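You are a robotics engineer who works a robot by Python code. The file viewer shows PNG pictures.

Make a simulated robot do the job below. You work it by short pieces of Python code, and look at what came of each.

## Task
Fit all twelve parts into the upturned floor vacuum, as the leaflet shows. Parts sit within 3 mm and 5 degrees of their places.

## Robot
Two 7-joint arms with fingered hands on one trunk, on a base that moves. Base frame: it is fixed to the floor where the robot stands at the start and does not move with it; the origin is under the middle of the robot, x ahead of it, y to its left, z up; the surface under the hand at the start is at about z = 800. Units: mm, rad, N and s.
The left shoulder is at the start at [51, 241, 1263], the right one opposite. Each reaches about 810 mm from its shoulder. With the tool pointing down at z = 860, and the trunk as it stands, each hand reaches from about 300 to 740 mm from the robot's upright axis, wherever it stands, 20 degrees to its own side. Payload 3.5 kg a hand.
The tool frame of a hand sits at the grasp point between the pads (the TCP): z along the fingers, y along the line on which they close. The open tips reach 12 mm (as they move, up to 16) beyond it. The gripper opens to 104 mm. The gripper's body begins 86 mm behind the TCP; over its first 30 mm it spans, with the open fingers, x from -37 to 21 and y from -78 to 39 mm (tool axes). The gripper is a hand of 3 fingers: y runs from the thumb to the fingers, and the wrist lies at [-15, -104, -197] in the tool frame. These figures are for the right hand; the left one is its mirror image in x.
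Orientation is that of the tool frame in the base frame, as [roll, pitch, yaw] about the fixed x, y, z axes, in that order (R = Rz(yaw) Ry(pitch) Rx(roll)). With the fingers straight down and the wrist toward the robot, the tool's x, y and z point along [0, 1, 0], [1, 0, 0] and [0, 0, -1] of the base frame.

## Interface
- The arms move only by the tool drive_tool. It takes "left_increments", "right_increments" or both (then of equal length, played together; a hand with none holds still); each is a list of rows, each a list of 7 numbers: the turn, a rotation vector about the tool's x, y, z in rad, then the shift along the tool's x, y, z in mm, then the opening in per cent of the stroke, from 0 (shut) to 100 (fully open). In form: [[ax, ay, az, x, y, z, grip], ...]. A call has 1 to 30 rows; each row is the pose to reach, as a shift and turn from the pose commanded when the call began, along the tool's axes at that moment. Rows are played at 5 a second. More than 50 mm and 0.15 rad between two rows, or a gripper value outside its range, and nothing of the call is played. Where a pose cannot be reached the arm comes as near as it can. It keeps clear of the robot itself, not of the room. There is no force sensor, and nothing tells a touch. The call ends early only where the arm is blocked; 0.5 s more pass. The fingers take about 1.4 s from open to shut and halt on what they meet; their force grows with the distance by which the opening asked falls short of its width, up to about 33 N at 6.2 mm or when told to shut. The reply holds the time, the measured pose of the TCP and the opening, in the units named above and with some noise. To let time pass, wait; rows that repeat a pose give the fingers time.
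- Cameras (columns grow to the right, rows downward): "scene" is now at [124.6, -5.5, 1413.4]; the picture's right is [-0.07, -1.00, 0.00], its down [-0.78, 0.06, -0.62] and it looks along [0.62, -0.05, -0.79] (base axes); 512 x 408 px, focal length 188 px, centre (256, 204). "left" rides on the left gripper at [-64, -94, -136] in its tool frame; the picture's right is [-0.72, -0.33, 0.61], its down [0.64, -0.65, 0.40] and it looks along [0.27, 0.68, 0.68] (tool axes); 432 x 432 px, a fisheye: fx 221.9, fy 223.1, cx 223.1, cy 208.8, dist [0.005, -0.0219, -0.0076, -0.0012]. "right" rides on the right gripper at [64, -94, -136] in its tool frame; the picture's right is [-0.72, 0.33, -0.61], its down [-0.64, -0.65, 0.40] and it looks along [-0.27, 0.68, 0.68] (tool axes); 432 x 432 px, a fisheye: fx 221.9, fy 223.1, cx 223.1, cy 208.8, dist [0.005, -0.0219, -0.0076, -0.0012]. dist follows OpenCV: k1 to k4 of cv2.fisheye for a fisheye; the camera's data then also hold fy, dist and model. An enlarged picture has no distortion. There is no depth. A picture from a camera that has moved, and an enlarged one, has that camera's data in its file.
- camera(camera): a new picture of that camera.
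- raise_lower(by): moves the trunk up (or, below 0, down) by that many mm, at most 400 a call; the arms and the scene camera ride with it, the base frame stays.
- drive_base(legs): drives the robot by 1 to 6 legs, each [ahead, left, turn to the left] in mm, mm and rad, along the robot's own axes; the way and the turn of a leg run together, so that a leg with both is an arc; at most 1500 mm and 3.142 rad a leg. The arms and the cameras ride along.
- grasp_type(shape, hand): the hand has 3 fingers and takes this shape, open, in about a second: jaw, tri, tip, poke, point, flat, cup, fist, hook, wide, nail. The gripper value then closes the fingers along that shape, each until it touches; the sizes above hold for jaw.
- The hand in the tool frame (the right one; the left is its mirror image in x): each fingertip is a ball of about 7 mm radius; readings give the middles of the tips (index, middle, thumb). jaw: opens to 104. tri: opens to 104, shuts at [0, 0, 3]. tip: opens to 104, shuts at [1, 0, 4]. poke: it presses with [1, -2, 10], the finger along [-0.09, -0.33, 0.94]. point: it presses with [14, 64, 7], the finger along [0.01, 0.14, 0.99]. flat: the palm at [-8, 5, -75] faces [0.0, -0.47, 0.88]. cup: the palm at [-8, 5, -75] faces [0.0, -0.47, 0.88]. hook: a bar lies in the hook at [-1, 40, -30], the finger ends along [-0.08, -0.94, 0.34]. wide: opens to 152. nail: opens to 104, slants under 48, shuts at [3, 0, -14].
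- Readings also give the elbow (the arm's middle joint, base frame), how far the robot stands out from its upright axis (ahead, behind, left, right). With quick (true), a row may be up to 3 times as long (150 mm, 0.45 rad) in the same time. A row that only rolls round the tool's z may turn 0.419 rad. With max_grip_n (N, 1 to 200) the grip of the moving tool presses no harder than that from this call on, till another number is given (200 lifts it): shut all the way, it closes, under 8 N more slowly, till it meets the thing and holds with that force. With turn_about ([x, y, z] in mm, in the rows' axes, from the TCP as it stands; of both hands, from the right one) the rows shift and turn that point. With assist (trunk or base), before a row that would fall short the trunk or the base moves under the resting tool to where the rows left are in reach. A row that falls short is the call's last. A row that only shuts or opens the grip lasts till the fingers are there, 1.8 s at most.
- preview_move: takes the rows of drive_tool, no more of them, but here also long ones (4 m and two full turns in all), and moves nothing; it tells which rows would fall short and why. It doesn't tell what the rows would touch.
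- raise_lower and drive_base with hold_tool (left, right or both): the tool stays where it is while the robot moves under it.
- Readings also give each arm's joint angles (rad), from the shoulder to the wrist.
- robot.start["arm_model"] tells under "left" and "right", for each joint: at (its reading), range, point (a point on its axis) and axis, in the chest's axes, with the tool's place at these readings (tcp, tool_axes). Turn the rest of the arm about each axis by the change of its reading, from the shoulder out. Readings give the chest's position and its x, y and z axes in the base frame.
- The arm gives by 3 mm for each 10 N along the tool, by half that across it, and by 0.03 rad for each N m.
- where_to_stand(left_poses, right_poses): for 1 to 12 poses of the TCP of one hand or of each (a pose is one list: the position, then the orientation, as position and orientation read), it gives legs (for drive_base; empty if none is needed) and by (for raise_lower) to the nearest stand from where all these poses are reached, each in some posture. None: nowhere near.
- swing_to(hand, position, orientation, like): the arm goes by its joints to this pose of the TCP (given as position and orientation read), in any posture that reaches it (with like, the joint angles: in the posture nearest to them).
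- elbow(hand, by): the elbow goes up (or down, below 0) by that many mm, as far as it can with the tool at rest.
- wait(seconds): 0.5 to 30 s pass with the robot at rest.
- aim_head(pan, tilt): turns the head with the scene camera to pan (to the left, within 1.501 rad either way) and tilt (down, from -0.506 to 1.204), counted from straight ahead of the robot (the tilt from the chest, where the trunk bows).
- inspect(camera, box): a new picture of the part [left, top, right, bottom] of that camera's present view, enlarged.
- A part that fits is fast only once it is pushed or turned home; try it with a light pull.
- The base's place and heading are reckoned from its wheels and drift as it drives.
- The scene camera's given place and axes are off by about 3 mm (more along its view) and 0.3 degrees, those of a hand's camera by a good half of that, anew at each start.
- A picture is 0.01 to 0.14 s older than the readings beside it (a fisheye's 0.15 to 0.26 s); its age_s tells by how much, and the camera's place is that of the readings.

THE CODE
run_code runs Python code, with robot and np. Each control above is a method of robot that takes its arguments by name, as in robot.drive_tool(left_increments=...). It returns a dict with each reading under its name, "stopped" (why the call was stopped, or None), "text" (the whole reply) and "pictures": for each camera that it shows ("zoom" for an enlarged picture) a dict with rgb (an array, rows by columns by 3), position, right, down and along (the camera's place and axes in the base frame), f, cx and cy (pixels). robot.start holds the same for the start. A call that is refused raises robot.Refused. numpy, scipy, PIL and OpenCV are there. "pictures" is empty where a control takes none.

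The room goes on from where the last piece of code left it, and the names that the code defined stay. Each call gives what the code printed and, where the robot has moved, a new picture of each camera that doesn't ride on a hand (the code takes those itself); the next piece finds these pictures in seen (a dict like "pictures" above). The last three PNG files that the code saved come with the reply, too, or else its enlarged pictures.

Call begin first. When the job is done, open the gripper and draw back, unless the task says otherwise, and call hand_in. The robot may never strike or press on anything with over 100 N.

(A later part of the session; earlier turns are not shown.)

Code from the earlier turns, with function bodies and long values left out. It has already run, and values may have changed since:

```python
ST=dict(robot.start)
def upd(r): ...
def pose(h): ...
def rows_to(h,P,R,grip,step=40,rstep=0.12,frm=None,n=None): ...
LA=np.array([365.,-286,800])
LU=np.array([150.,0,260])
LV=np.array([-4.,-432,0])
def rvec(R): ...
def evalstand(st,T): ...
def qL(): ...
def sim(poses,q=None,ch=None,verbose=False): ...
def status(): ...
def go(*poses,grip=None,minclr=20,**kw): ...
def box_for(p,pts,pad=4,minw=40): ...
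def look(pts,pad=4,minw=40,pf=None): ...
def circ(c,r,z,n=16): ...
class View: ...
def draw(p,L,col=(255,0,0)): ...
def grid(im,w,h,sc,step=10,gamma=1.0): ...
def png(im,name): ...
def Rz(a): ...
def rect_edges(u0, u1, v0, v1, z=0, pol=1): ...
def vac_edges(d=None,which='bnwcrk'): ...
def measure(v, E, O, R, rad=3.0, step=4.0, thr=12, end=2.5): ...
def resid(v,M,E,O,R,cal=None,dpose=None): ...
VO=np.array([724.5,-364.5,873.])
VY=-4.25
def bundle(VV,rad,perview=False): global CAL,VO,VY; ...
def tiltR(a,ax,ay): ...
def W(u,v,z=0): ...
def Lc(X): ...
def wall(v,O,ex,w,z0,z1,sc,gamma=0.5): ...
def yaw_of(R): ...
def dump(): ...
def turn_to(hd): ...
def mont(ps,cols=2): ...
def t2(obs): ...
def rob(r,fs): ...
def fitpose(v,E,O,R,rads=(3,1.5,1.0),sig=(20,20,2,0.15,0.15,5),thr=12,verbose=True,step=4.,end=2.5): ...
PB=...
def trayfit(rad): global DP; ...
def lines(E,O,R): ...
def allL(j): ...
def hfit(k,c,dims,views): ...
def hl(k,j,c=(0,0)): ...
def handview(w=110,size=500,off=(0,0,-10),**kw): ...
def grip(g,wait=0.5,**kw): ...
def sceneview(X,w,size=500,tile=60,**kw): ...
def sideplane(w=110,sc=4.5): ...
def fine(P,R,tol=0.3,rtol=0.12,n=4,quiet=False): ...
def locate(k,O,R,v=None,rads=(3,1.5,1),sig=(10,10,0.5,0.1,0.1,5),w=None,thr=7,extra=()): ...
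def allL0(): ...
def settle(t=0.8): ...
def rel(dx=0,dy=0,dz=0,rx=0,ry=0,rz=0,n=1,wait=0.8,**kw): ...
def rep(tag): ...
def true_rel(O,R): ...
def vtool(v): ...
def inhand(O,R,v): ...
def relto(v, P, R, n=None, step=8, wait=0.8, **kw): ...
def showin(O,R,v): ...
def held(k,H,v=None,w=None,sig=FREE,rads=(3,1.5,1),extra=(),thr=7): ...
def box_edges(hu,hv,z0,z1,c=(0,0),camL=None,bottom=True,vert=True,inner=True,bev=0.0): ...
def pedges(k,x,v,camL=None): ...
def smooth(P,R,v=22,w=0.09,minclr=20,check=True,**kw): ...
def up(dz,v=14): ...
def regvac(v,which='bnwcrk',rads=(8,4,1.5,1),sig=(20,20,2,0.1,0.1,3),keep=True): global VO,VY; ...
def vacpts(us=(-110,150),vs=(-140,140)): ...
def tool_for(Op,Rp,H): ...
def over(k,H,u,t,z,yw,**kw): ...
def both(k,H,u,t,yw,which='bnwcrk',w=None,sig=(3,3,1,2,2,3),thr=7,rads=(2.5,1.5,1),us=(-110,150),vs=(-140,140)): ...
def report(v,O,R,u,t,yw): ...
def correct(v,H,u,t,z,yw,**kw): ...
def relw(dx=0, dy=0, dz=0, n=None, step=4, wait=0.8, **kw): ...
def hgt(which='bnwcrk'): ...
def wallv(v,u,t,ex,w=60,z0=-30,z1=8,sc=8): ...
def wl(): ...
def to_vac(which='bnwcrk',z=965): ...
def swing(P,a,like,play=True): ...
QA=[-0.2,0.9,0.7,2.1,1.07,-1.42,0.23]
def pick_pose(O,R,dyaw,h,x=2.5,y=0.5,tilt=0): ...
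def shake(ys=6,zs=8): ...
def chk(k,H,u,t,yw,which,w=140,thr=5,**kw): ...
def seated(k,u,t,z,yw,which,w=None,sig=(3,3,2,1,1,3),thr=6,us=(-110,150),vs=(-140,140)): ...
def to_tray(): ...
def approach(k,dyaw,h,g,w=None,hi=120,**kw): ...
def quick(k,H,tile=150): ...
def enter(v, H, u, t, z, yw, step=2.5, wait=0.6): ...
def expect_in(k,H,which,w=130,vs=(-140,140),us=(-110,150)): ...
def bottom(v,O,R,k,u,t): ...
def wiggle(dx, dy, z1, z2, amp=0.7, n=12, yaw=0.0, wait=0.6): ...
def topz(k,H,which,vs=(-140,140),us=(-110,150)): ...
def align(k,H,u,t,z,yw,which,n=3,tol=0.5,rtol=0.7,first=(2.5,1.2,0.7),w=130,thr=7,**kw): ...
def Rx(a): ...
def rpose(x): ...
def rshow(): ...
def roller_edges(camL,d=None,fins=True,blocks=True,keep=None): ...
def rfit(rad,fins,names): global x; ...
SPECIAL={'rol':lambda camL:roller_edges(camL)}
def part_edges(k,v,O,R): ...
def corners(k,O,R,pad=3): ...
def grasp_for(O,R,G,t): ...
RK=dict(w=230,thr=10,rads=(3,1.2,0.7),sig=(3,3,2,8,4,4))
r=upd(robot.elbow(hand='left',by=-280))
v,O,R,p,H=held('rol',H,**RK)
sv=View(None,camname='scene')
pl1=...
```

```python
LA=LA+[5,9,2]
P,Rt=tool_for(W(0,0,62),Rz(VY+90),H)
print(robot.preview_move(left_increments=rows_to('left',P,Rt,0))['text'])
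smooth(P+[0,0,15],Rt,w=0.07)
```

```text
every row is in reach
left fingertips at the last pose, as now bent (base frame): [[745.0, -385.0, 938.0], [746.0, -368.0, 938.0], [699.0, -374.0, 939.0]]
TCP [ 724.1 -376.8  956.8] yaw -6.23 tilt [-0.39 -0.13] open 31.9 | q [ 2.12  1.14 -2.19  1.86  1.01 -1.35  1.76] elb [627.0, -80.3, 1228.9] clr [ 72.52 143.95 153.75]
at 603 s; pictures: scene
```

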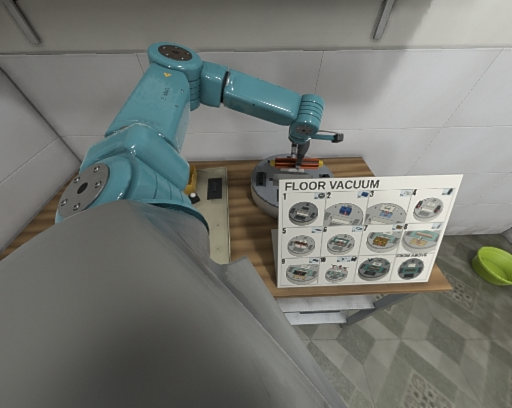

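```python
over('rol',H,0,0,27,90,v=10); settle()
def ralign(H,z,move=True):
    v=View(); p_,Rt=vtool(v); v.add(corners('rol',p_+Rt@H[0],Rt@H[1]),90); v.add(vacpts(),150); regvac(v,'ncrk',rads=(4,1.5,1))
    v,O,R,p,H=held('rol',H,v=v,extra=[(lines(vac_edges(),*v.vac),(0,255,0))],**RK); report(v,O,R,0,0,90)
    Ov,Rv=v.vac; print('ends',[Rv.T@(O+R@[s*81,0,-7.85]-Ov) for s in(1,-1)])
    if move: correct(v,H,0,0,z,90,wait=0.6)
    return v,p,H
v,p,H=ralign(H,12.5); v,p,H=ralign(H,12,False); png(p,'a.png'); status()
```

```text
TCP [ 722.1 -377.2  906.3] yaw -6.87 tilt [-0.55 -0.45] open 32.6 | q [ 2.    1.13 -2.19  1.85  0.92 -1.28  1.83] elb [632.5, -85.6, 1207.4] clr [ 45.94  93.1  154.5 ]
fit d [ 0.25 -0.74 -0.81] rot [-0.02  0.09  0.13] n 184 inl 167 med 0.046
vac [ 723.56 -375.74  873.18] -5.67
fit d [-0.19  0.13 -0.09] rot [-0.18 -0.39 -0.47] n 159 inl 152 med 0.05
rol at [ 722.27 -375.5   900.56] yaw 83.58 tilt [-0.25  0.38]
in hand [ 2.34 -0.45  6.41] z-axis [-0.21 -0.77] x-axis yaw -0.26
31.8 [[-5.8, 21.3, 3.0], [11.2, 20.4, 4.3], [-0.1, -24.7, 2.7]]
>>> part offset (u,v) and top height [-1.35  0.09 27.38] rot [-0.32 -0.38 -0.75]
ends [array([-0.24, 81.04, 19.09]), array([ -2.36, -80.94,  19.98])]
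rel [ 0.04  1.52 14.89] [ 0.37  0.31 -0.76]
fit d [ 0.03 -2.02 -0.67] rot [-0.    0.05 -0.19] n 172 inl 160 med 0.054
vac [ 723.59 -377.76  873.32] -5.86
fit d [ 0.07 -0.4  -0.24] rot [-0.03 -0.51  1.08] n 161 inl 154 med 0.061
rol at [ 723.54 -378.31  885.61] yaw 85.23 tilt [-0.34  0.08]
in hand [ 1.96 -0.34  6.65] z-axis [-0.24 -1.28] x-axis yaw -1.34
30.7 [[-5.8, 21.3, 3.0], [11.8, 21.0, 2.2], [-1.1, -24.5, 2.9]]
>>> part offset (u,v) and top height [-0.01 -0.56 12.29] rot [-0.04 -0.4   1.1 ]
ends [array([-1.5 , 80.42,  4.37]), array([  1.59, -81.55,   4.51])]
TCP [ 723.6 -379.   891.3] yaw -6.12 tilt [-0.87 -0.25] open 30.7 | q [ 1.95  1.12 -2.16  1.83  0.91 -1.27  1.84] elb [632.4, -93.6, 1197.3] clr [ 43.62  76.76 154.19]
at 608 s; pictures: scene, a.png
```

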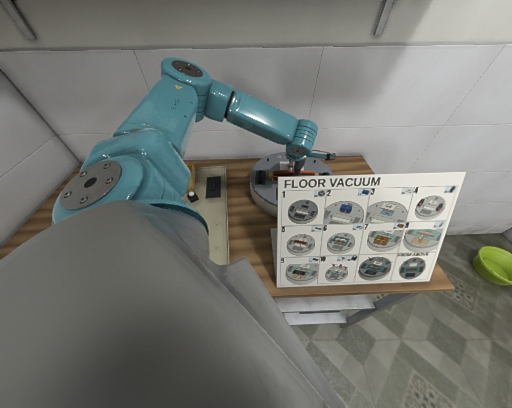

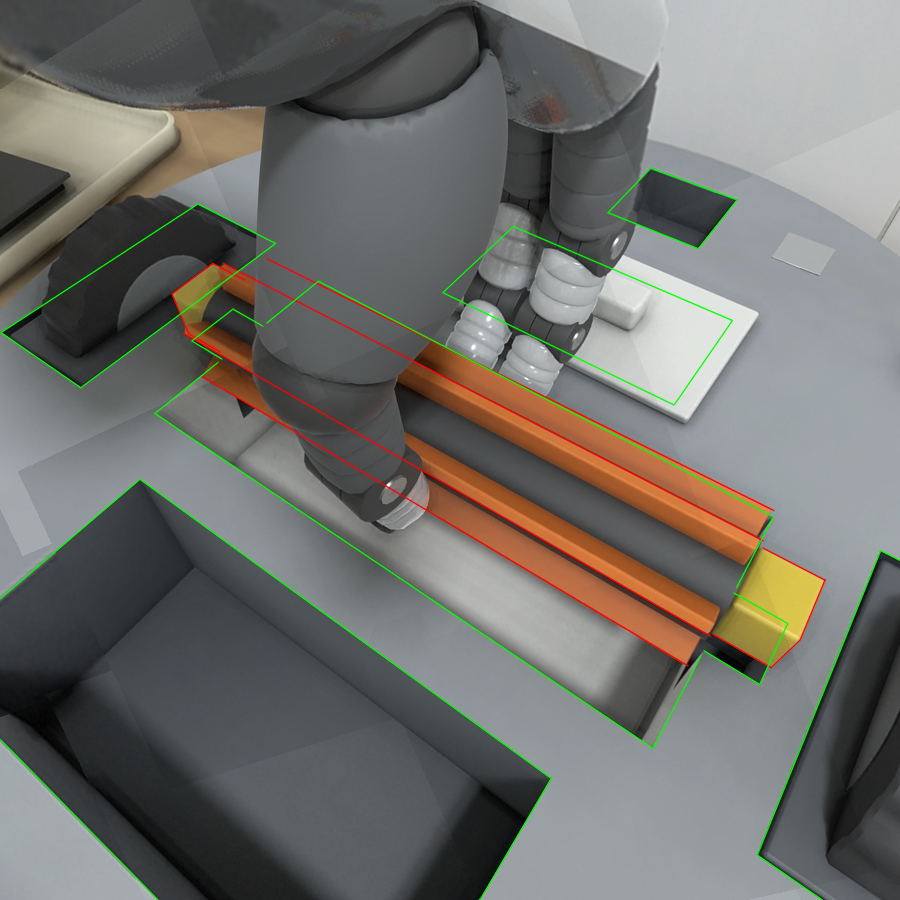

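```python
for i in range(5):
    correct(v,H,0,0,9.8,90,wait=0.5)
    v,p,H=ralign(H,9.8,False)
    p_,Rt=vtool(v); O,R=p_+Rt@H[0],Rt@H[1]; Ov,Rv=v.vac; en=np.array([Rv.T@(O+R@[s*81,0,-7.85]-Ov) for s in(1,-1)])
    if np.abs(en[:,0]).max()<0.7 and abs(en[:,1].mean())<0.7: break
print('tries',i)
wiggle(-en[:,0].mean(),-en[:,1].mean(),2.5,5,amp=0.5,n=6,yaw=0.4)
v,p,H=ralign(H,0,False); png(p,'a.png')
```

```text
rel [0.55 0.05 2.49] [0.4  0.06 1.09]
fit d [0.78 0.99 0.39] rot [ 0.    0.07 -0.08] n 170 inl 152 med 0.051
vac [ 724.37 -376.77  874.37] -5.94
fit d [ 0.05 -0.21 -0.08] rot [ 0.08 -0.25  0.56] n 162 inl 157 med 0.05
rol at [ 724.47 -376.38  884.3 ] yaw 84.72 tilt [-0.54  0.06]
in hand [ 1.75 -0.26  6.73] z-axis [-0.35 -1.51] x-axis yaw -1.9
30.7 [[-5.8, 21.3, 3.0], [11.8, 21.0, 2.2], [-1.1, -24.5, 2.9]]
>>> part offset (u,v) and top height [0.04 0.4  9.93] rot [-0.   -0.61  0.66]
ends [array([-0.81, 81.39,  2.07]), array([  1.06, -80.6 ,   2.09])]
rel [-0.4   0.02  0.13] [0.62 0.   0.66]
fit d [-0.91 -0.39 -0.54] rot [-0.02  0.01  0.06] n 170 inl 160 med 0.045
vac [ 723.46 -377.15  873.44] -5.88
fit d [-0.01 -0.01 -0.  ] rot [0.   0.01 0.01] n 162 inl 157 med 0.049
rol at [ 723.12 -377.13  883.59] yaw 83.9 tilt [ 0.18 -0.04]
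in hand [ 1.74 -0.27  6.73] z-axis [-0.35 -1.5 ] x-axis yaw -1.91
30.8 [[-5.8, 21.3, 3.0], [11.8, 21.0, 2.2], [-1.1, -24.5, 2.9]]
>>> part offset (u,v) and top height [-0.34 -0.01 10.15] rot [ 0.04  0.17 -0.22]
ends [array([-0.06, 80.99,  2.35]), array([ -0.67, -81.01,   2.24])]
tries 1
fit d [ 1.83 -0.04 -0.78] rot [0.   0.06 0.01] n 170 inl 164 med 0.047
vac [ 725.3 -377.2  873.2] -5.87
fit d [ 0.16  0.09 -0.04] rot [ 0.    0.2  -0.21] n 162 inl 155 med 0.059
rol at [ 725.66 -377.5   878.24] yaw 84.22 tilt [ 0.45 -0.14]
in hand [ 1.85 -0.12  6.77] z-axis [-0.33 -1.29] x-axis yaw -1.7
31.4 [[-5.8, 21.3, 3.0], [11.0, 20.8, 4.2], [-1.1, -24.5, 2.9]]
>>> part offset (u,v) and top height [ 0.39 -0.27  5.03] rot [0.1  0.4  0.09]
ends [array([ 0.21, 80.75, -2.67]), array([  0.46, -81.25,  -2.96])]
at 612 s; pictures: scene, a.png
```

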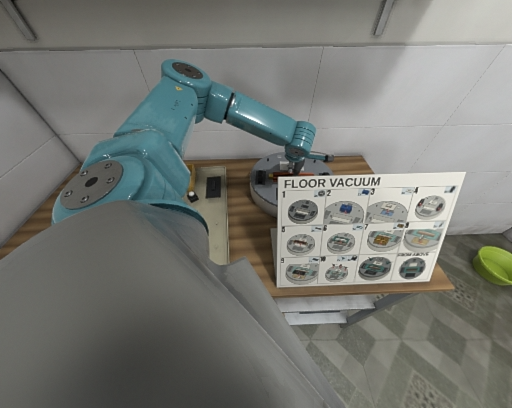

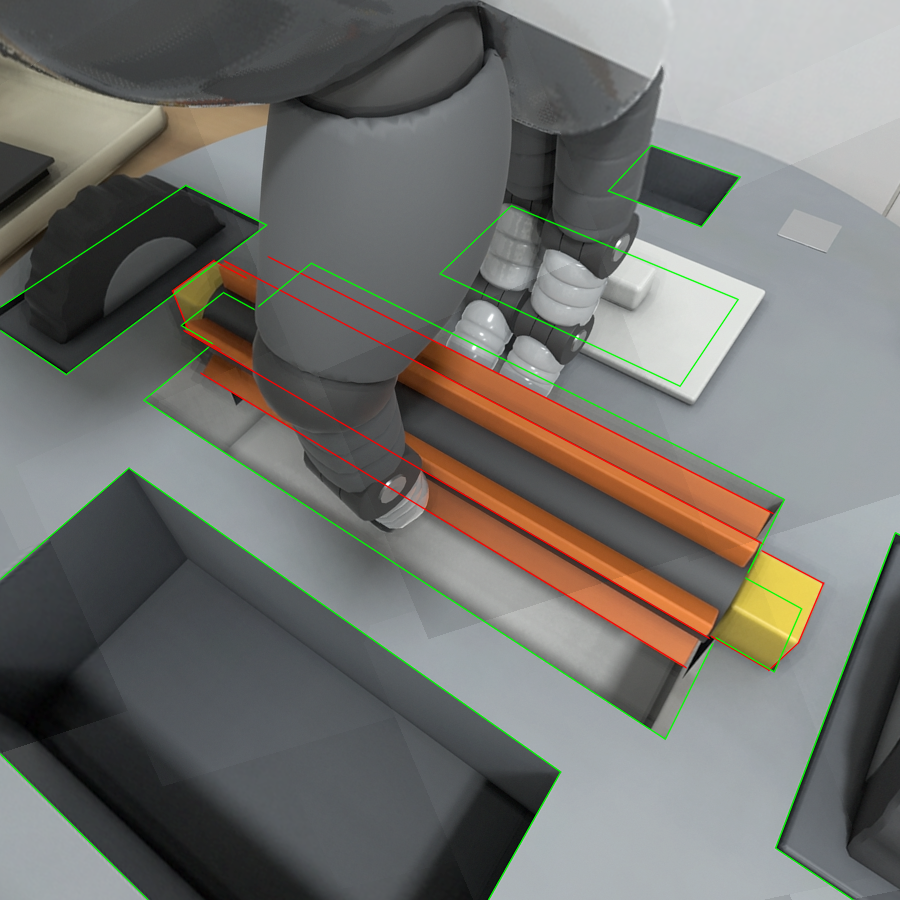

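```python
cmd=5.0
for d in(4,3,3,3):
    relw(dz=-d,step=2,wait=0.6); cmd-=d; print('cmd',cmd,end=' '); v=topz('rol',H,'ncrk')
    z=(v.vac[1].T@(vtool(v)[0]+vtool(v)[1]@H[0]-v.vac[0]))[2]
    if z-cmd>1.3: break
v,p,H=ralign(H,0,False); png(p,'a.png'); status()
```

```text
cmd 1.0 part if unslipped [ 0.56 -0.41  1.22] TCP [ 0.83 -2.23  7.99] vac [ 722.79 -376.  ] 31.4 [[-5.8, 21.3, 3.0], [11.0, 20.8, 4.2], [-1.1, -24.5, 2.9]]
cmd -2.0 part if unslipped [ 0.49 -0.27 -1.43] TCP [ 0.75 -2.11  5.35] vac [ 722.69 -376.41] 30.3 [[-6.1, 22.2, 4.1], [10.7, 21.9, 4.2], [-1.1, -24.5, 2.9]]
cmd -5.0 part if unslipped [ 0.57 -0.52 -2.2 ] TCP [ 0.8  -2.35  4.57] vac [ 724.  -375.9] 30.3 [[-6.1, 22.2, 4.1], [11.0, 20.6, 4.4], [-0.1, -25.2, 3.4]]
fit d [-1.22  1.24 -1.39] rot [-0.03  0.09  0.13] n 170 inl 161 med 0.053
vac [ 724.08 -375.96  872.59] -5.74
fit d [ 0.25  0.21 -0.3 ] rot [0.5  0.67 0.23] n 155 inl 153 med 0.044
rol at [ 724.77 -376.26  869.87] yaw 84.2 tilt [ 0.82 -0.58]
in hand [2.09 0.11 7.07] z-axis [-0.73 -0.57] x-axis yaw -1.93
30.3 [[-6.1, 22.2, 4.1], [11.0, 20.6, 4.4], [-0.1, -25.2, 3.4]]
>>> part offset (u,v) and top height [ 0.73 -0.23 -2.71] rot [ 0.53  0.79 -0.06]
ends [array([ 0.7 , 80.84, -9.82]), array([  0.54, -81.15, -11.31])]
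TCP [ 724.3 -378.1  877.4] yaw -7.84 tilt [-1.43 -0.09] open 30.3 | q [ 1.91  1.12 -2.16  1.8   0.89 -1.23  1.83] elb [637.4, -95.1, 1191.0] clr [ 45.32  61.8  153.4 ]
at 616 s; pictures: scene, a.png
```

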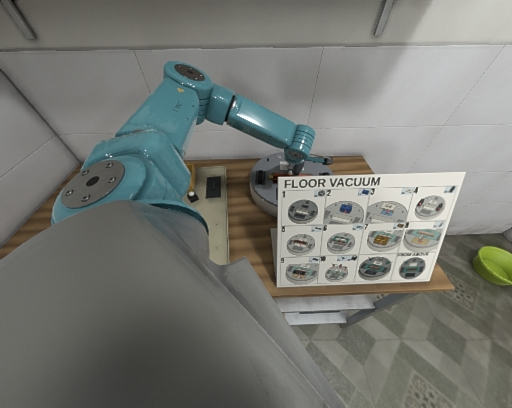

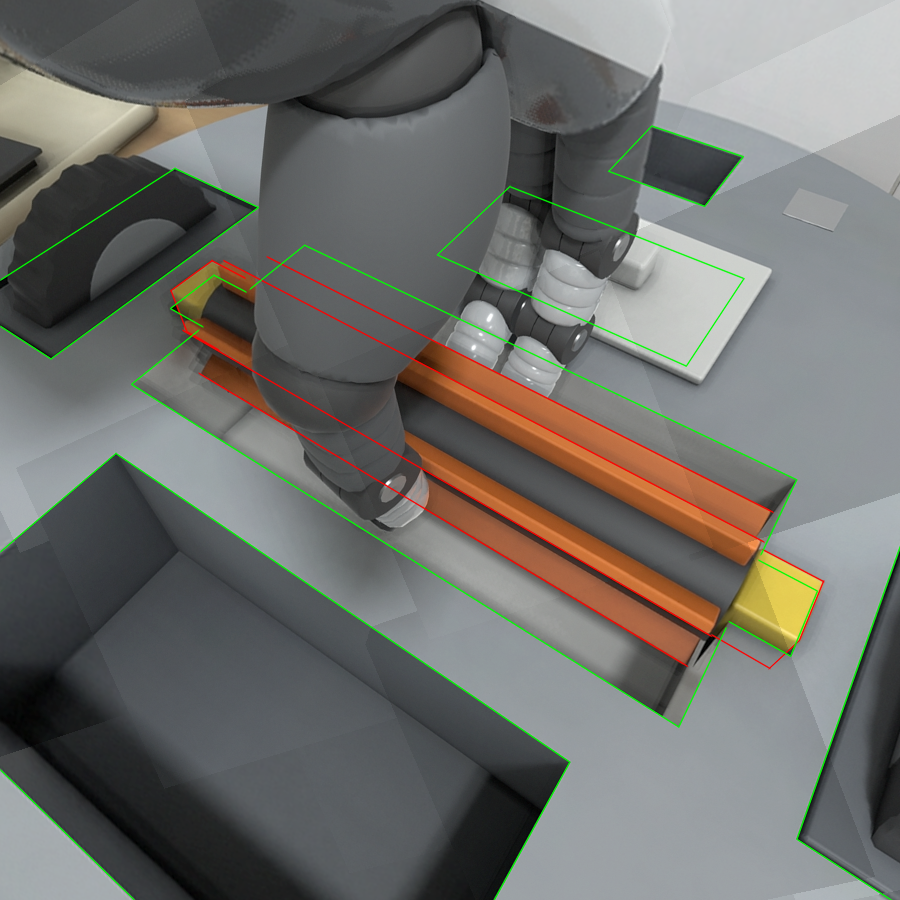

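```python
relw(dx=0.3,dz=5.3,step=3,wait=0.5)
grip(38,wait=0.8)
relw(dz=25,step=5); grip(60)
def rseat(z=-19.7):
    v=View(); v.add(corners('rol',W(0,0,z),Rz(VY+90)),90); v.add(vacpts(),150); Ov,Rv=regvac(v,'nc',rads=(4,1.5,1))
    best=None
    for zz in np.arange(-22,3,1.0):
        O=Ov+Rv@[0,0,zz];R=Rv@Rz(90); M=measure(v,part_edges('rol',v,O,R),O,R,0.6,thr=10,step=6)
        if best is None or len(M)>best[0]: best=(len(M),zz)
    print(best)
    v,O,R,pic=locate('rol',Ov+Rv@[0,0,best[1]],Rv@Rz(90),v=v,sig=(0.5,0.5,2,2,2,0.5),w=230,thr=10,rads=(1.2,0.7),extra=[(lines(vac_edges(),Ov,Rv),(0,255,0))]); report(v,O,R,0,0,90); return v,pic
v,p=rseat(); png(p,'a.png')
```

```text
grip 38 open 39.1 [[-6.9, 27.1, 3.7], [11.1, 27.1, 4.7], [-0.2, -27.4, 3.0]]
grip 60 open 63.3 [[-5.6, 38.1, 4.6], [10.7, 37.4, 3.9], [0.2, -39.8, 3.2]]
fit d [-0.39  0.28 -0.39] rot [ 0.    0.13 -0.09] n 107 inl 107 med 0.045
vac [ 723.69 -375.68  873.59] -5.83
(73, np.float64(-19.0))
fit d [ 0.36 -0.21 -1.46] rot [0.3  0.05 0.17] n 145 inl 138 med 0.04
rol at [ 724.01 -375.89  853.14] yaw 84.33 tilt [ 0.18 -0.3 ]
>>> part offset (u,v) and top height [  0.39  -0.18 -20.45] rot [0.29 0.08 0.17]
at 624 s; pictures: scene, a.png
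```

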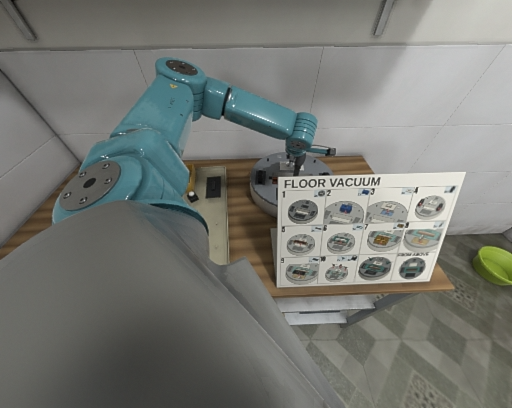

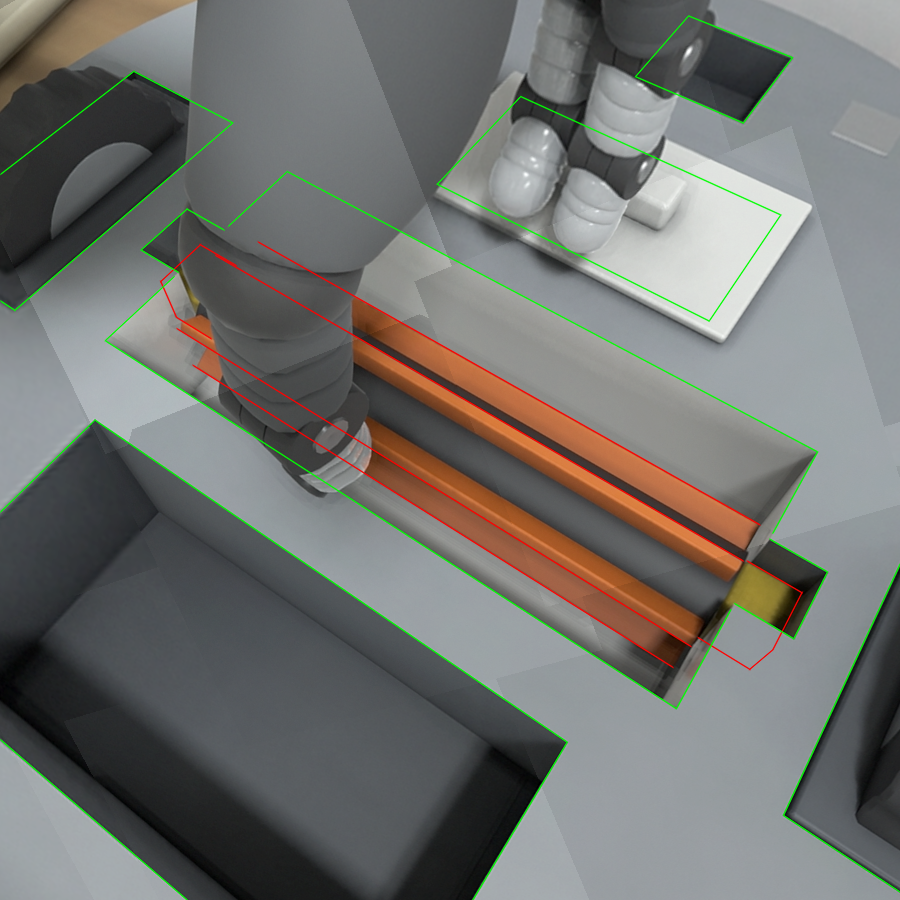

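```python
grip(5,max_grip_n=30)
def tcpv(which,vs=(-140,140),us=(-110,150)):
    v=View(); v.add(vacpts(us,vs),200); Ov,Rv=fitpose(v,vac_edges(which=which),VO,Rz(VY),rads=(3,1.5,1),sig=(20,20,3,0.1,0.1,3),verbose=False); v.vac=(Ov,Rv)
    t=Rv.T@(vtool(v)[0]-Ov); print('TCP in vac',t,'vac',Ov[:2],round(yaw_of(Rv),2),ST['left_opening'],ST['left_fingertips']); return v,t
def goto_v(u,t,z,dyaw,which,tilt=0,**kw):
    v,_=tcpv(which); Ov,Rv=v.vac; relto(v,Ov+Rv@[u,t,z],tiltR(yaw_of(Rv)+dyaw,tilt,0),**kw)
def press(which,depth=10,zc=None,step=3,maxd=30,**kw):
    # go down until the hand lags its command by 'depth' mm (about 3.3 N per mm)
    v,t=tcpv(which,**kw); cmd=t[2]; tot=0
    while tot<maxd:
        d=min(step if t[2]-cmd>1.2 or zc is None else max(step,t[2]-zc),depth-(t[2]-cmd)+0.7); relw(dz=-d,step=2,wait=0.5); cmd-=d; tot+=d
        print('cmd',round(cmd,1),end=' '); v,t=tcpv(which,**kw)
        if t[2]-cmd>=depth: break
    settle(0.5); relw(dz=t[2]-cmd,step=3,wait=0.5); return t
goto_v(0,-1.5,14,0,'nc'); t=press('nc',10,zc=8); status()
relw(dz=25,step=6); grip(60); v,p=rseat(); png(p,'a.png')
```

```text
grip 5 open 4.7 [[-5.6, 9.9, 4.3], [11.0, 9.3, 3.6], [0.3, -10.8, 3.5]]
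TCP in vac [ 0.33 -2.34 32.22] vac [ 723.61 -375.61] -5.87 4.7 [[-5.6, 9.9, 4.3], [11.0, 9.3, 3.6], [0.3, -10.8, 3.5]]
rel [ 0.91  0.21 18.22] [-1.88  0.21 -2.06]
TCP in vac [ 0.74 -1.31 13.74] vac [ 723.31 -376.04] -5.81 4.7 [[-5.6, 9.9, 4.3], [11.0, 9.3, 3.6], [0.3, -10.8, 3.5]]
cmd 8.0 TCP in vac [ 0.6  -1.44  8.56] vac [ 724.76 -375.86] -5.99 4.7 [[-5.6, 9.9, 4.3], [11.0, 9.3, 3.6], [0.3, -10.8, 3.5]]
cmd 5.0 TCP in vac [ 1.   -1.62  6.92] vac [ 723.9  -377.26] -5.9 4.8 [[-5.6, 9.9, 4.3], [10.6, 8.8, 3.0], [0.3, -10.8, 3.5]]
cmd 2.0 TCP in vac [ 1.44 -1.91  6.78] vac [ 723.73 -375.77] -5.83 4.3 [[-5.6, 9.9, 4.3], [11.1, 9.0, 4.0], [0.3, -10.8, 3.5]]
cmd -1.0 TCP in vac [ 1.18 -2.27  6.91] vac [ 722.25 -376.64] -5.87 5.9 [[-5.6, 9.9, 4.3], [11.0, 15.3, 6.1], [-0.6, -11.2, 2.7]]
cmd -3.8 TCP in vac [ 1.92 -3.04  5.13] vac [ 724.9  -375.42] -5.69 6.1 [[-6.2, 8.8, 4.1], [11.1, 11.3, 3.5], [-0.1, -12.5, 2.6]]
cmd -5.6 TCP in vac [ 2.23 -2.24  5.52] vac [ 724.39 -376.48] -5.76 4.0 [[-5.9, 9.8, 3.1], [10.5, 10.3, 4.3], [-0.2, -11.9, 4.5]]
TCP [ 725.8 -376.7  879.7] yaw -5.78 tilt [ 0.01 -0.23] open 5.3 | q [ 1.85  1.11 -2.12  1.8   0.85 -1.26  1.87] elb [633.4, -94.9, 1191.0] clr [ 40.62  66.76 152.53]
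grip 60 open 64.1 [[-5.9, 38.1, 4.1], [10.4, 38.1, 4.4], [0.4, -38.6, 3.2]]
fit d [-0.83  0.01 -1.15] rot [-0.04 -0.01  0.1 ] n 112 inl 111 med 0.037
vac [ 722.86 -375.67  872.84] -5.73
(73, np.float64(-19.0))
fit d [ 0.75 -0.37 -1.62] rot [0.58 0.09 0.23] n 148 inl 142 med 0.062
rol at [ 723.61 -376.05  852.21] yaw 84.5 tilt [ 0.09 -0.54]
>>> part offset (u,v) and top height [  0.78  -0.29 -20.62] rot [0.57 0.15 0.23]
at 642 s; pictures: scene, a.png
```

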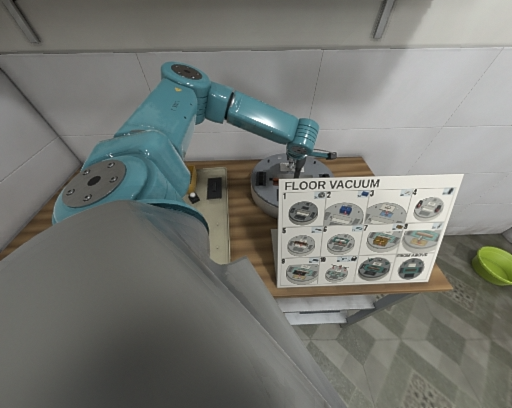

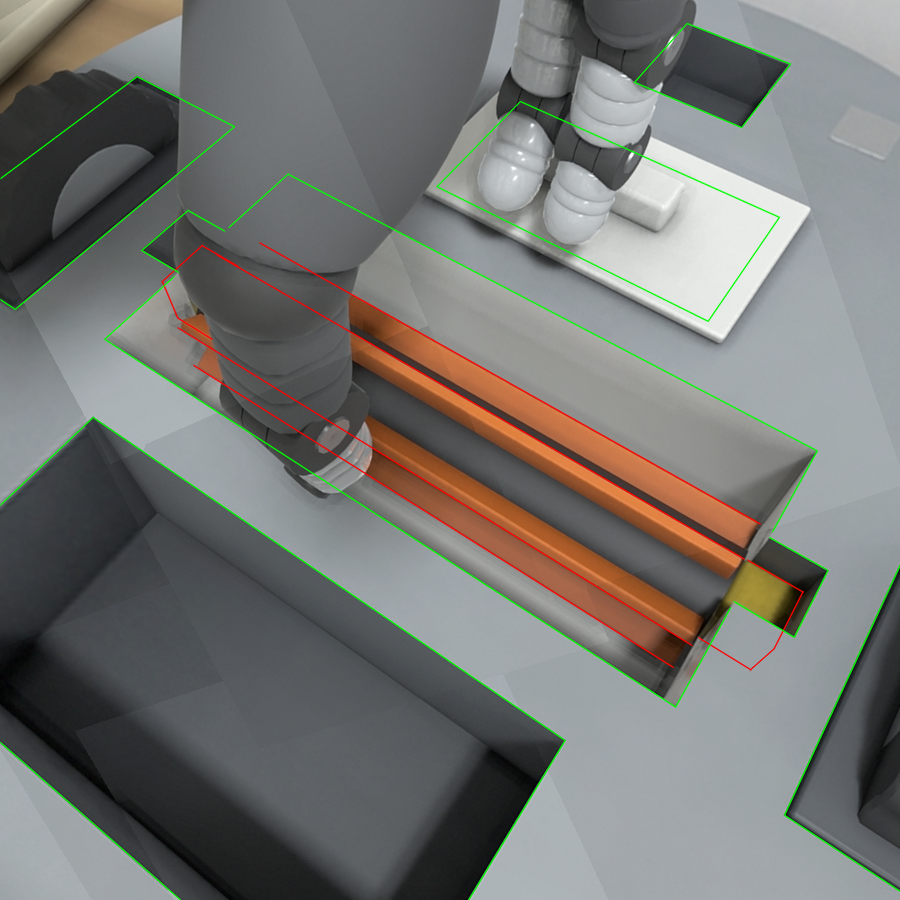

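```python
to_tray(); print(qL())
if abs(qL()[0])>1.3: swing((618,156,1000),-15,QA)
```

```text
TCP [ 724.9 -378.   959. ] yaw -5.95 tilt [-0.11 -0.22] open 64.1 | q [ 1.99  1.17 -2.01  1.87  0.97 -1.43  1.73] elb [630.6, -77.1, 1210.8] clr [ 72.38 146.22 154.02]
TCP [ 697.9 -199.3  966.6] yaw -49.89 tilt [0.3  0.45] open 64.1 | q [ 2.14  2.06 -1.9   2.21  1.21 -1.12  0.38] elb [520.4, 137.2, 1124.1] clr [107.45 151.04 199.46]
base [87.0, -155.9, -0.449] None
TCP [622.  150.8 965.8] yaw -15.8 tilt [-0.    0.54] open 64.1 | q [ 2.14  2.06 -1.9   2.21  1.2  -1.12  0.38] elb [283.2, 330.1, 1123.7] clr [365.27 150.89 257.56]
q1 [-0.3   0.93  1.01  2.21  1.14 -1.62  0.22] 0.2 clr [272.25 171.67 212.77] tcp min [617.96   5.48 991.9 ] max [ 676.11  158.77 1070.07] ymax 332
None
TCP [ 618.4  156.3 1000.6] yaw -14.94 tilt [0.17 0.07] open 64.2 | q [-0.27  0.92  0.99  2.21  1.12 -1.64  0.21] elb [317.9, 286.6, 1024.0] clr [365.15 166.13 260.16]
[-0.27  0.92  0.99  2.21  1.12 -1.64  0.21]
at 654 s; pictures: scene
```

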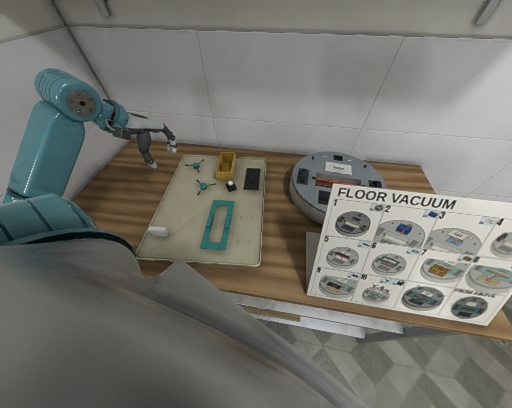

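```python
v,O,R,p=approach('frm',-90,45,78,w=250,x=1.5); png(p,'a.png')
png(np.vstack([grid(v.ortho(O+[0,0,z],yaw_of(R)+90,200,90,5),200,90,5) for z in(0,7.5)]),'b.png')
```

```text
grip 78 open 83.2 [[-5.5, 46.5, 4.1], [11.1, 46.9, 4.5], [0.2, -48.8, 3.8]]
TCP [537.5   2.2 935.6] yaw -85.42 tilt [-0.24  0.07] open 83.3 | q [-0.17  1.01  0.49  2.25  1.59 -1.46 -0.61] elb [349.1, 279.9, 1032.6] clr [222.18 119.71 339.83]
TCP [538.8   5.9 858.9] yaw -85.24 tilt [-0.28 -0.05] open 83.3 | q [-0.24  0.91  0.36  2.15  1.45 -1.34 -0.78] elb [320.0, 272.2, 1007.7] clr [234.55  43.59 341.42]
fit d [ 0.17 -4.81  0.52] rot [-0.02  0.02 -0.3 ] n 154 inl 131 med 0.028
frm at [539.27  -1.1  815.41] yaw 4.29 tilt [0.02 0.02]
in hand [-0.45  6.08 44.8 ] z-axis [-0.15 -0.01] x-axis yaw 0.44
at 662 s; pictures: scene, a.png, b.png
```

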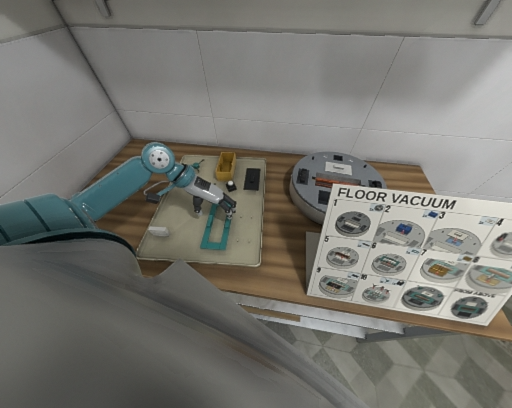

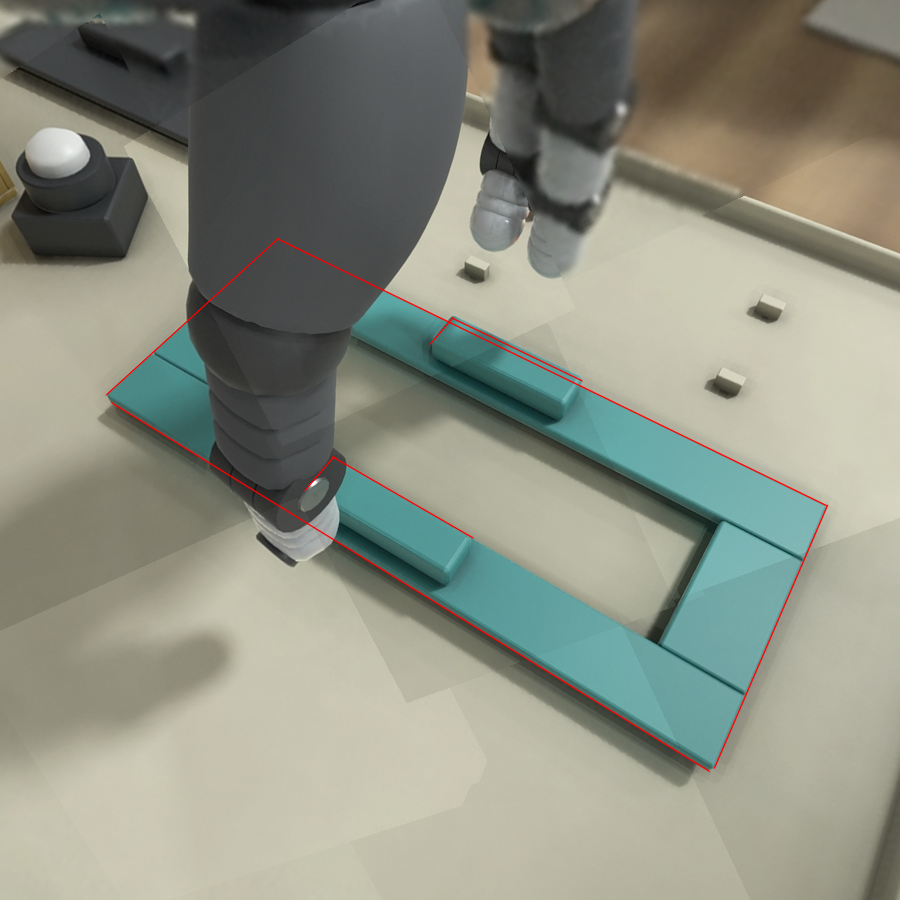

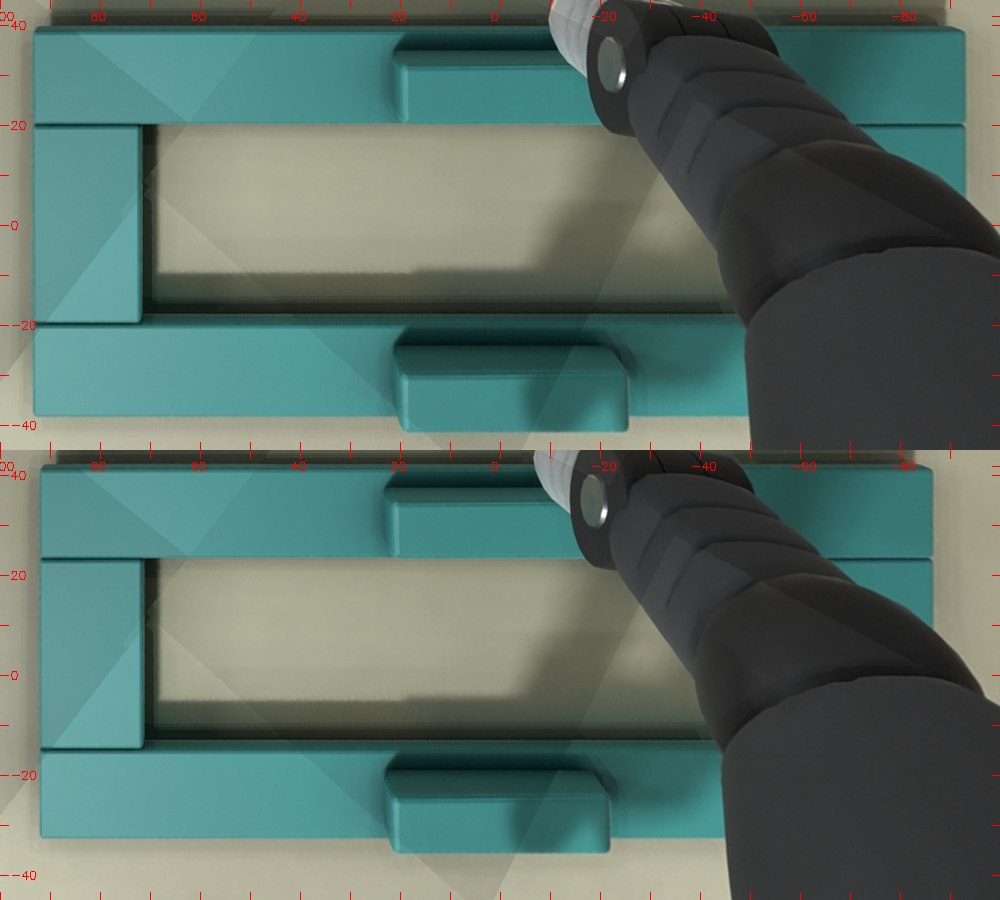

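```python
PB['frm'][6]=3.1
def frame_edges(camL):
    x=PB['frm']; E=box_edges(x[4],x[5],-x[6],0,camL=camL,vert=False,inner=False,bev=0.6)
    for c in(29.4,-29.4): E+=box_edges(21.8,5.9,0,7.5,c=(0,c),camL=camL,bottom=False,inner=False,vert=False,bev=0.8)[:0]
    for s in(1,-1):
        for e in box_edges(71.6,(x[5]-20)/2,-x[6],0,c=(0,s*(x[5]+20)/2),camL=camL,vert=False,inner=False,bev=0.6):
            if abs(abs(e[0][1])-20)<1 and abs(abs(e[1][1])-20)<1:
                for a,b in((-69,-30),(30,69)): E.append((np.array([a,*e[0][1:]]),np.array([b,*e[0][1:]]),e[2],0))
    return E
SPECIAL['frm']=frame_edges
v,O,R,p=locate('frm',O,R,v=v,sig=(3,3,2,0.2,0.2,3),w=230); showin(O,R,v)
relto(v,*pick_pose(O,R,-90,10.6,x=1.5,y=0.3),step=6)
v,O,R,p=locate('frm',O,R,sig=(3,3,2,0.3,0.3,3),w=230); H=showin(O,R,v); png(p,'a.png'); print(ST['left_fingertips'],pose('left')[0])
```

```text
fit d [0.04 0.36 0.22] rot [-0.13  0.14 -0.03] n 154 inl 137 med 0.04
frm at [539.31  -0.74 815.63] yaw 4.26 tilt [0.16 0.14]
in hand [-0.39  5.72 44.57] z-axis [ 0.   -0.12] x-axis yaw 0.47
rel [-1.92  5.41 33.98] [0.01 0.17 0.47]
fit d [ 0.13  1.69 -0.31] rot [ 0.09  0.03 -0.17] n 151 inl 135 med 0.026
frm at [539.44   0.95 815.32] yaw 4.09 tilt [0.19 0.05]
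in hand [ 1.49  0.21 10.24] z-axis [0.31 0.11] x-axis yaw -0.04
[[-5.5, 46.5, 4.1], [11.1, 46.9, 4.5], [0.2, -48.8, 3.8]] [537.3   0.1 824.2]
at 664 s; pictures: scene, a.png
```

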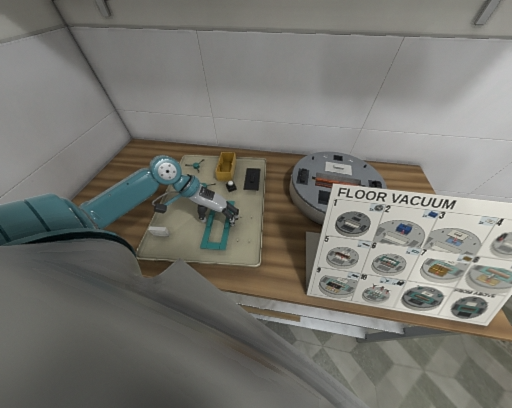

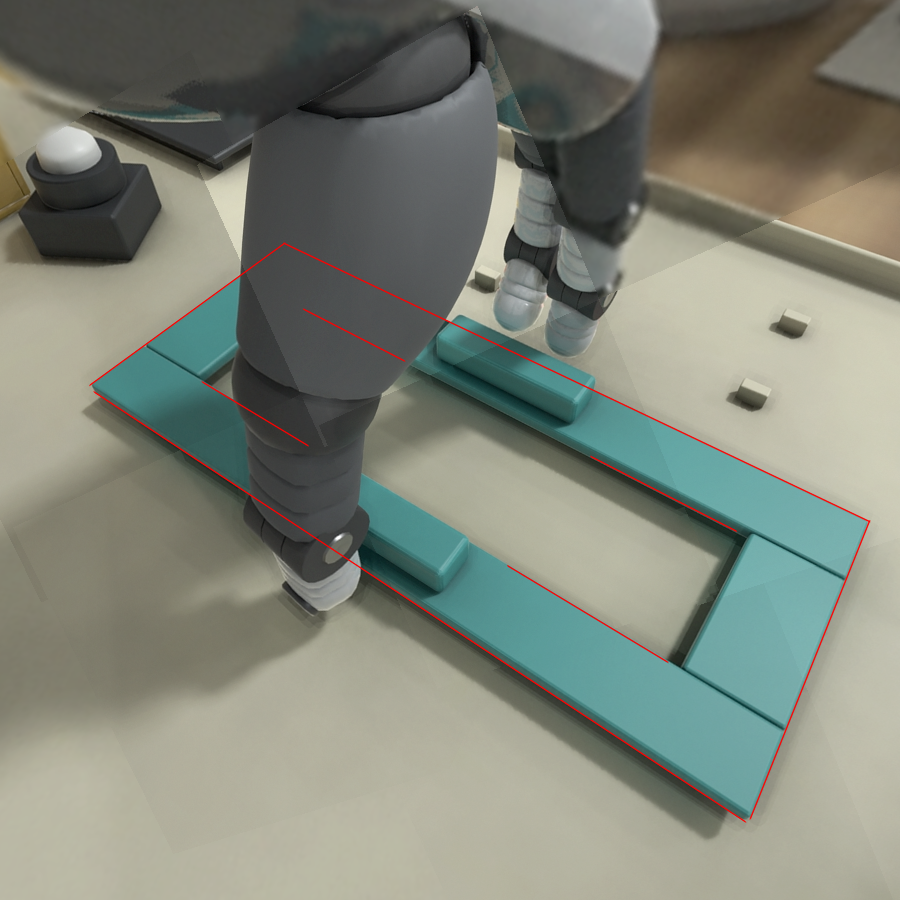

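```python
FK=dict(w=230,thr=7,rads=(3,1.2,0.8),sig=(3,3,2,4,4,4))
grip(0,max_grip_n=9,wait=1)
v,O,R,p,H=held('frm',H,**FK)
rel(dz=-12,n=5)
v,O,R,p,H=held('frm',H,**FK); png(p,'a.png')
shake(5,8)
v,O,R,p,H=held('frm',H,**FK); png(p,'b.png')
```

```text
grip 0 open 67.1 [[-5.5, 38.2, 4.3], [10.6, 38.3, 4.1], [0.5, -43.0, 3.4]]
fit d [-0.12  1.84  0.2 ] rot [0.31 0.09 0.64] n 157 inl 140 med 0.033
frm at [539.42   2.84 815.45] yaw 4.72 tilt [ 0.27 -0.24]
in hand [ 1.5  -1.63 10.03] z-axis [0.38 0.43] x-axis yaw -0.68
67.1 [[-5.5, 38.2, 4.3], [10.6, 38.3, 4.1], [0.5, -43.0, 3.4]]
fit d [0.4  0.   0.02] rot [-0.01 -0.33 -0.51] n 156 inl 154 med 0.03
frm at [539.08   2.71 826.31] yaw 4.3 tilt [-0.11 -0.26]
in hand [ 1.9  -1.6  10.01] z-axis [0.05 0.39] x-axis yaw -0.18
67.1 [[-5.5, 38.2, 4.3], [10.6, 38.3, 4.1], [0.5, -43.0, 3.4]]
fit d [-0.23  0.01  0.01] rot [ 0.   -0.06  0.37] n 155 inl 153 med 0.032
frm at [538.55   2.6  826.42] yaw 4.67 tilt [-0.17 -0.25]
in hand [ 1.67 -1.62 10.  ] z-axis [-0.01  0.39] x-axis yaw -0.55
66.8 [[-5.5, 38.2, 4.3], [10.6, 38.3, 4.1], [0.5, -43.0, 3.4]]
at 675 s; pictures: scene, a.png, b.png
```

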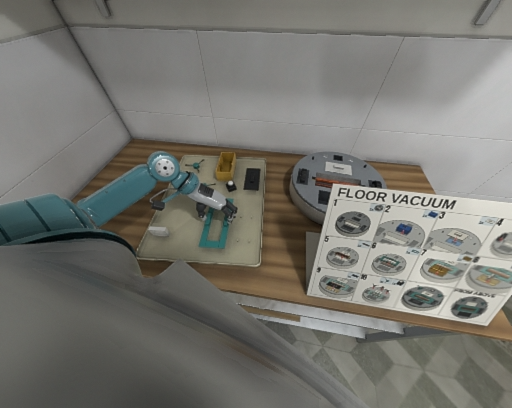

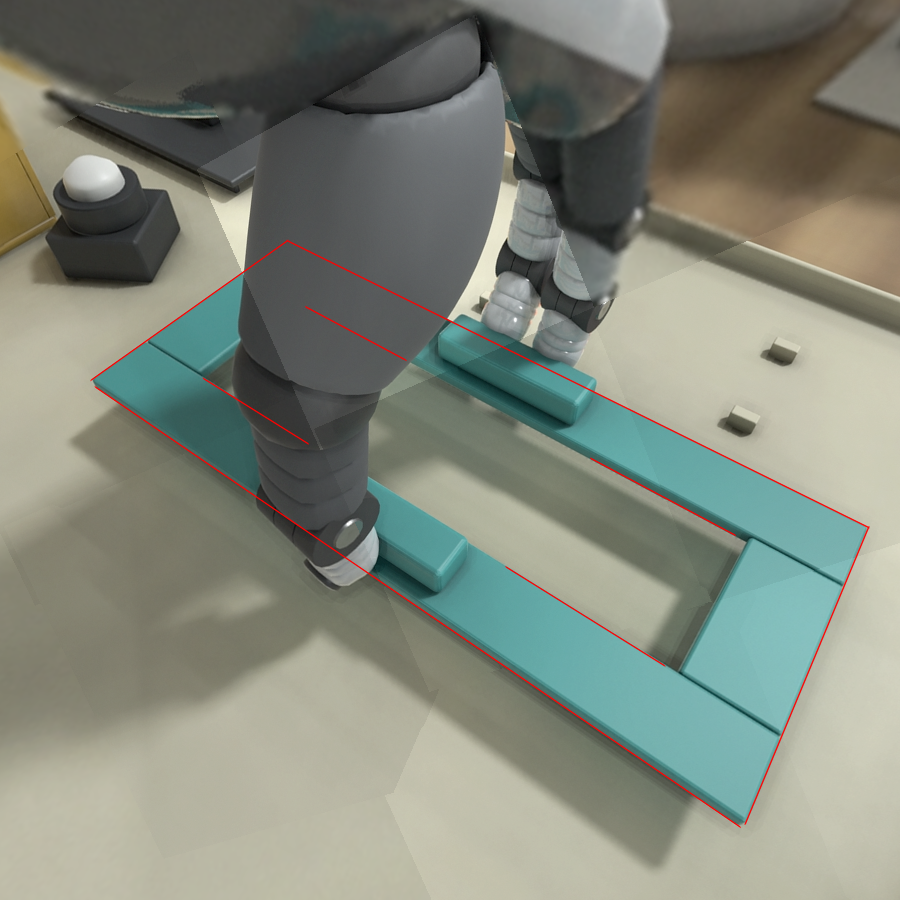

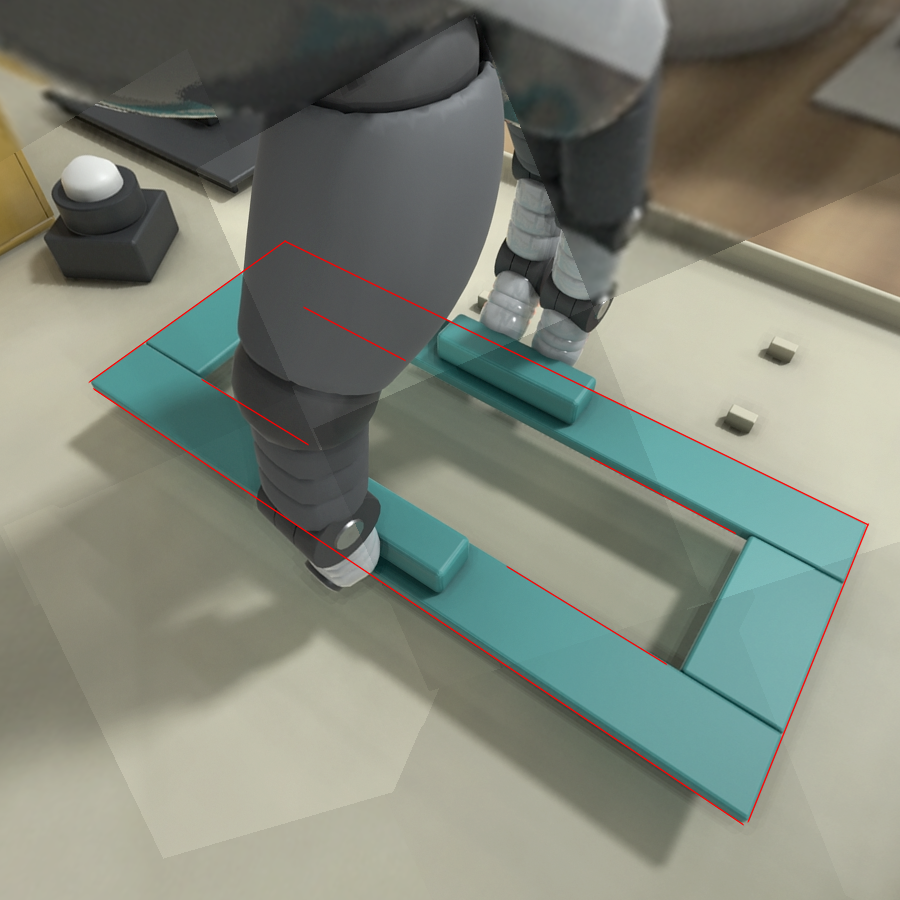

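```python
up(110)
v=to_vac(which='ncrk')
v,O,R,p,H=held('frm',H,**FK)
P,Rt=tool_for(W(0,0,3),Rz(VY+90),H); print(sim([(P+[0,0,70],Rt),(P,Rt)],verbose=True))
```

```text
TCP [536.7  -0.4 947.4] yaw -85.93 tilt [ 0.07 -0.2 ] open 66.7 | q [-0.16  1.03  0.5   2.27  1.62 -1.45 -0.58] elb [354.4, 278.8, 1039.0] clr [216.9  131.8  341.74]
TCP [619.  155.9 966.2] yaw -15.06 tilt [0.31 0.15] open 66.7 | q [-0.31  0.84  0.94  2.21  1.05 -1.55  0.17] elb [301.0, 277.8, 1007.5] clr [365.29 150.08 260.41]
base [86.0, -151.0, -1.043] None
TCP [ 698.3 -194.7  964.7] yaw -49.26 tilt [0.19 0.04] open 66.5 | q [-0.31  0.84  0.94  2.21  1.05 -1.55  0.17] elb [502.7, 85.7, 1009.5] clr [110.5  151.74 198.56]
fit d [-0.41 -0.05 -0.  ] rot [ 0.06  0.01 -0.14] n 163 inl 159 med 0.064
vac [ 722.45 -375.71  873.98] -5.87
fit d [ 0.37  0.07 -0.09] rot [ 0.1  -0.05 -0.22] n 144 inl 139 med 0.044
frm at [ 698.69 -193.12  955.71] yaw 41.04 tilt [-0.01 -0.34]
in hand [ 2.   -1.43 10.09] z-axis [-0.11  0.43] x-axis yaw -0.32
66.5 [[-5.5, 38.2, 4.3], [10.6, 38.3, 4.1], [0.1, -43.4, 3.7]]
  [ 723.58 -377.82  957.09] [ 0.78  0.92 -0.4   1.88  0.46 -1.87  1.22] elb [ 599.65  -94.79 1042.66] [ 62.47 142.64 153.76]
  [ 723.58 -377.82  887.09] [ 0.64  0.9  -0.43  1.83  0.38 -1.71  1.29] elb [ 586.35  -80.48 1020.05] [ 37.53  72.64 153.76]
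(array([ 0.64,  0.9 , -0.43,  1.83,  0.38, -1.71,  1.29]), array([ 37.53,  72.64, 153.76,   0.13]), np.float64(0.07709004302645849))
at 687 s; pictures: scene, 2151_zoom.png, 2152_zoom.png, 2153_zoom.png
```

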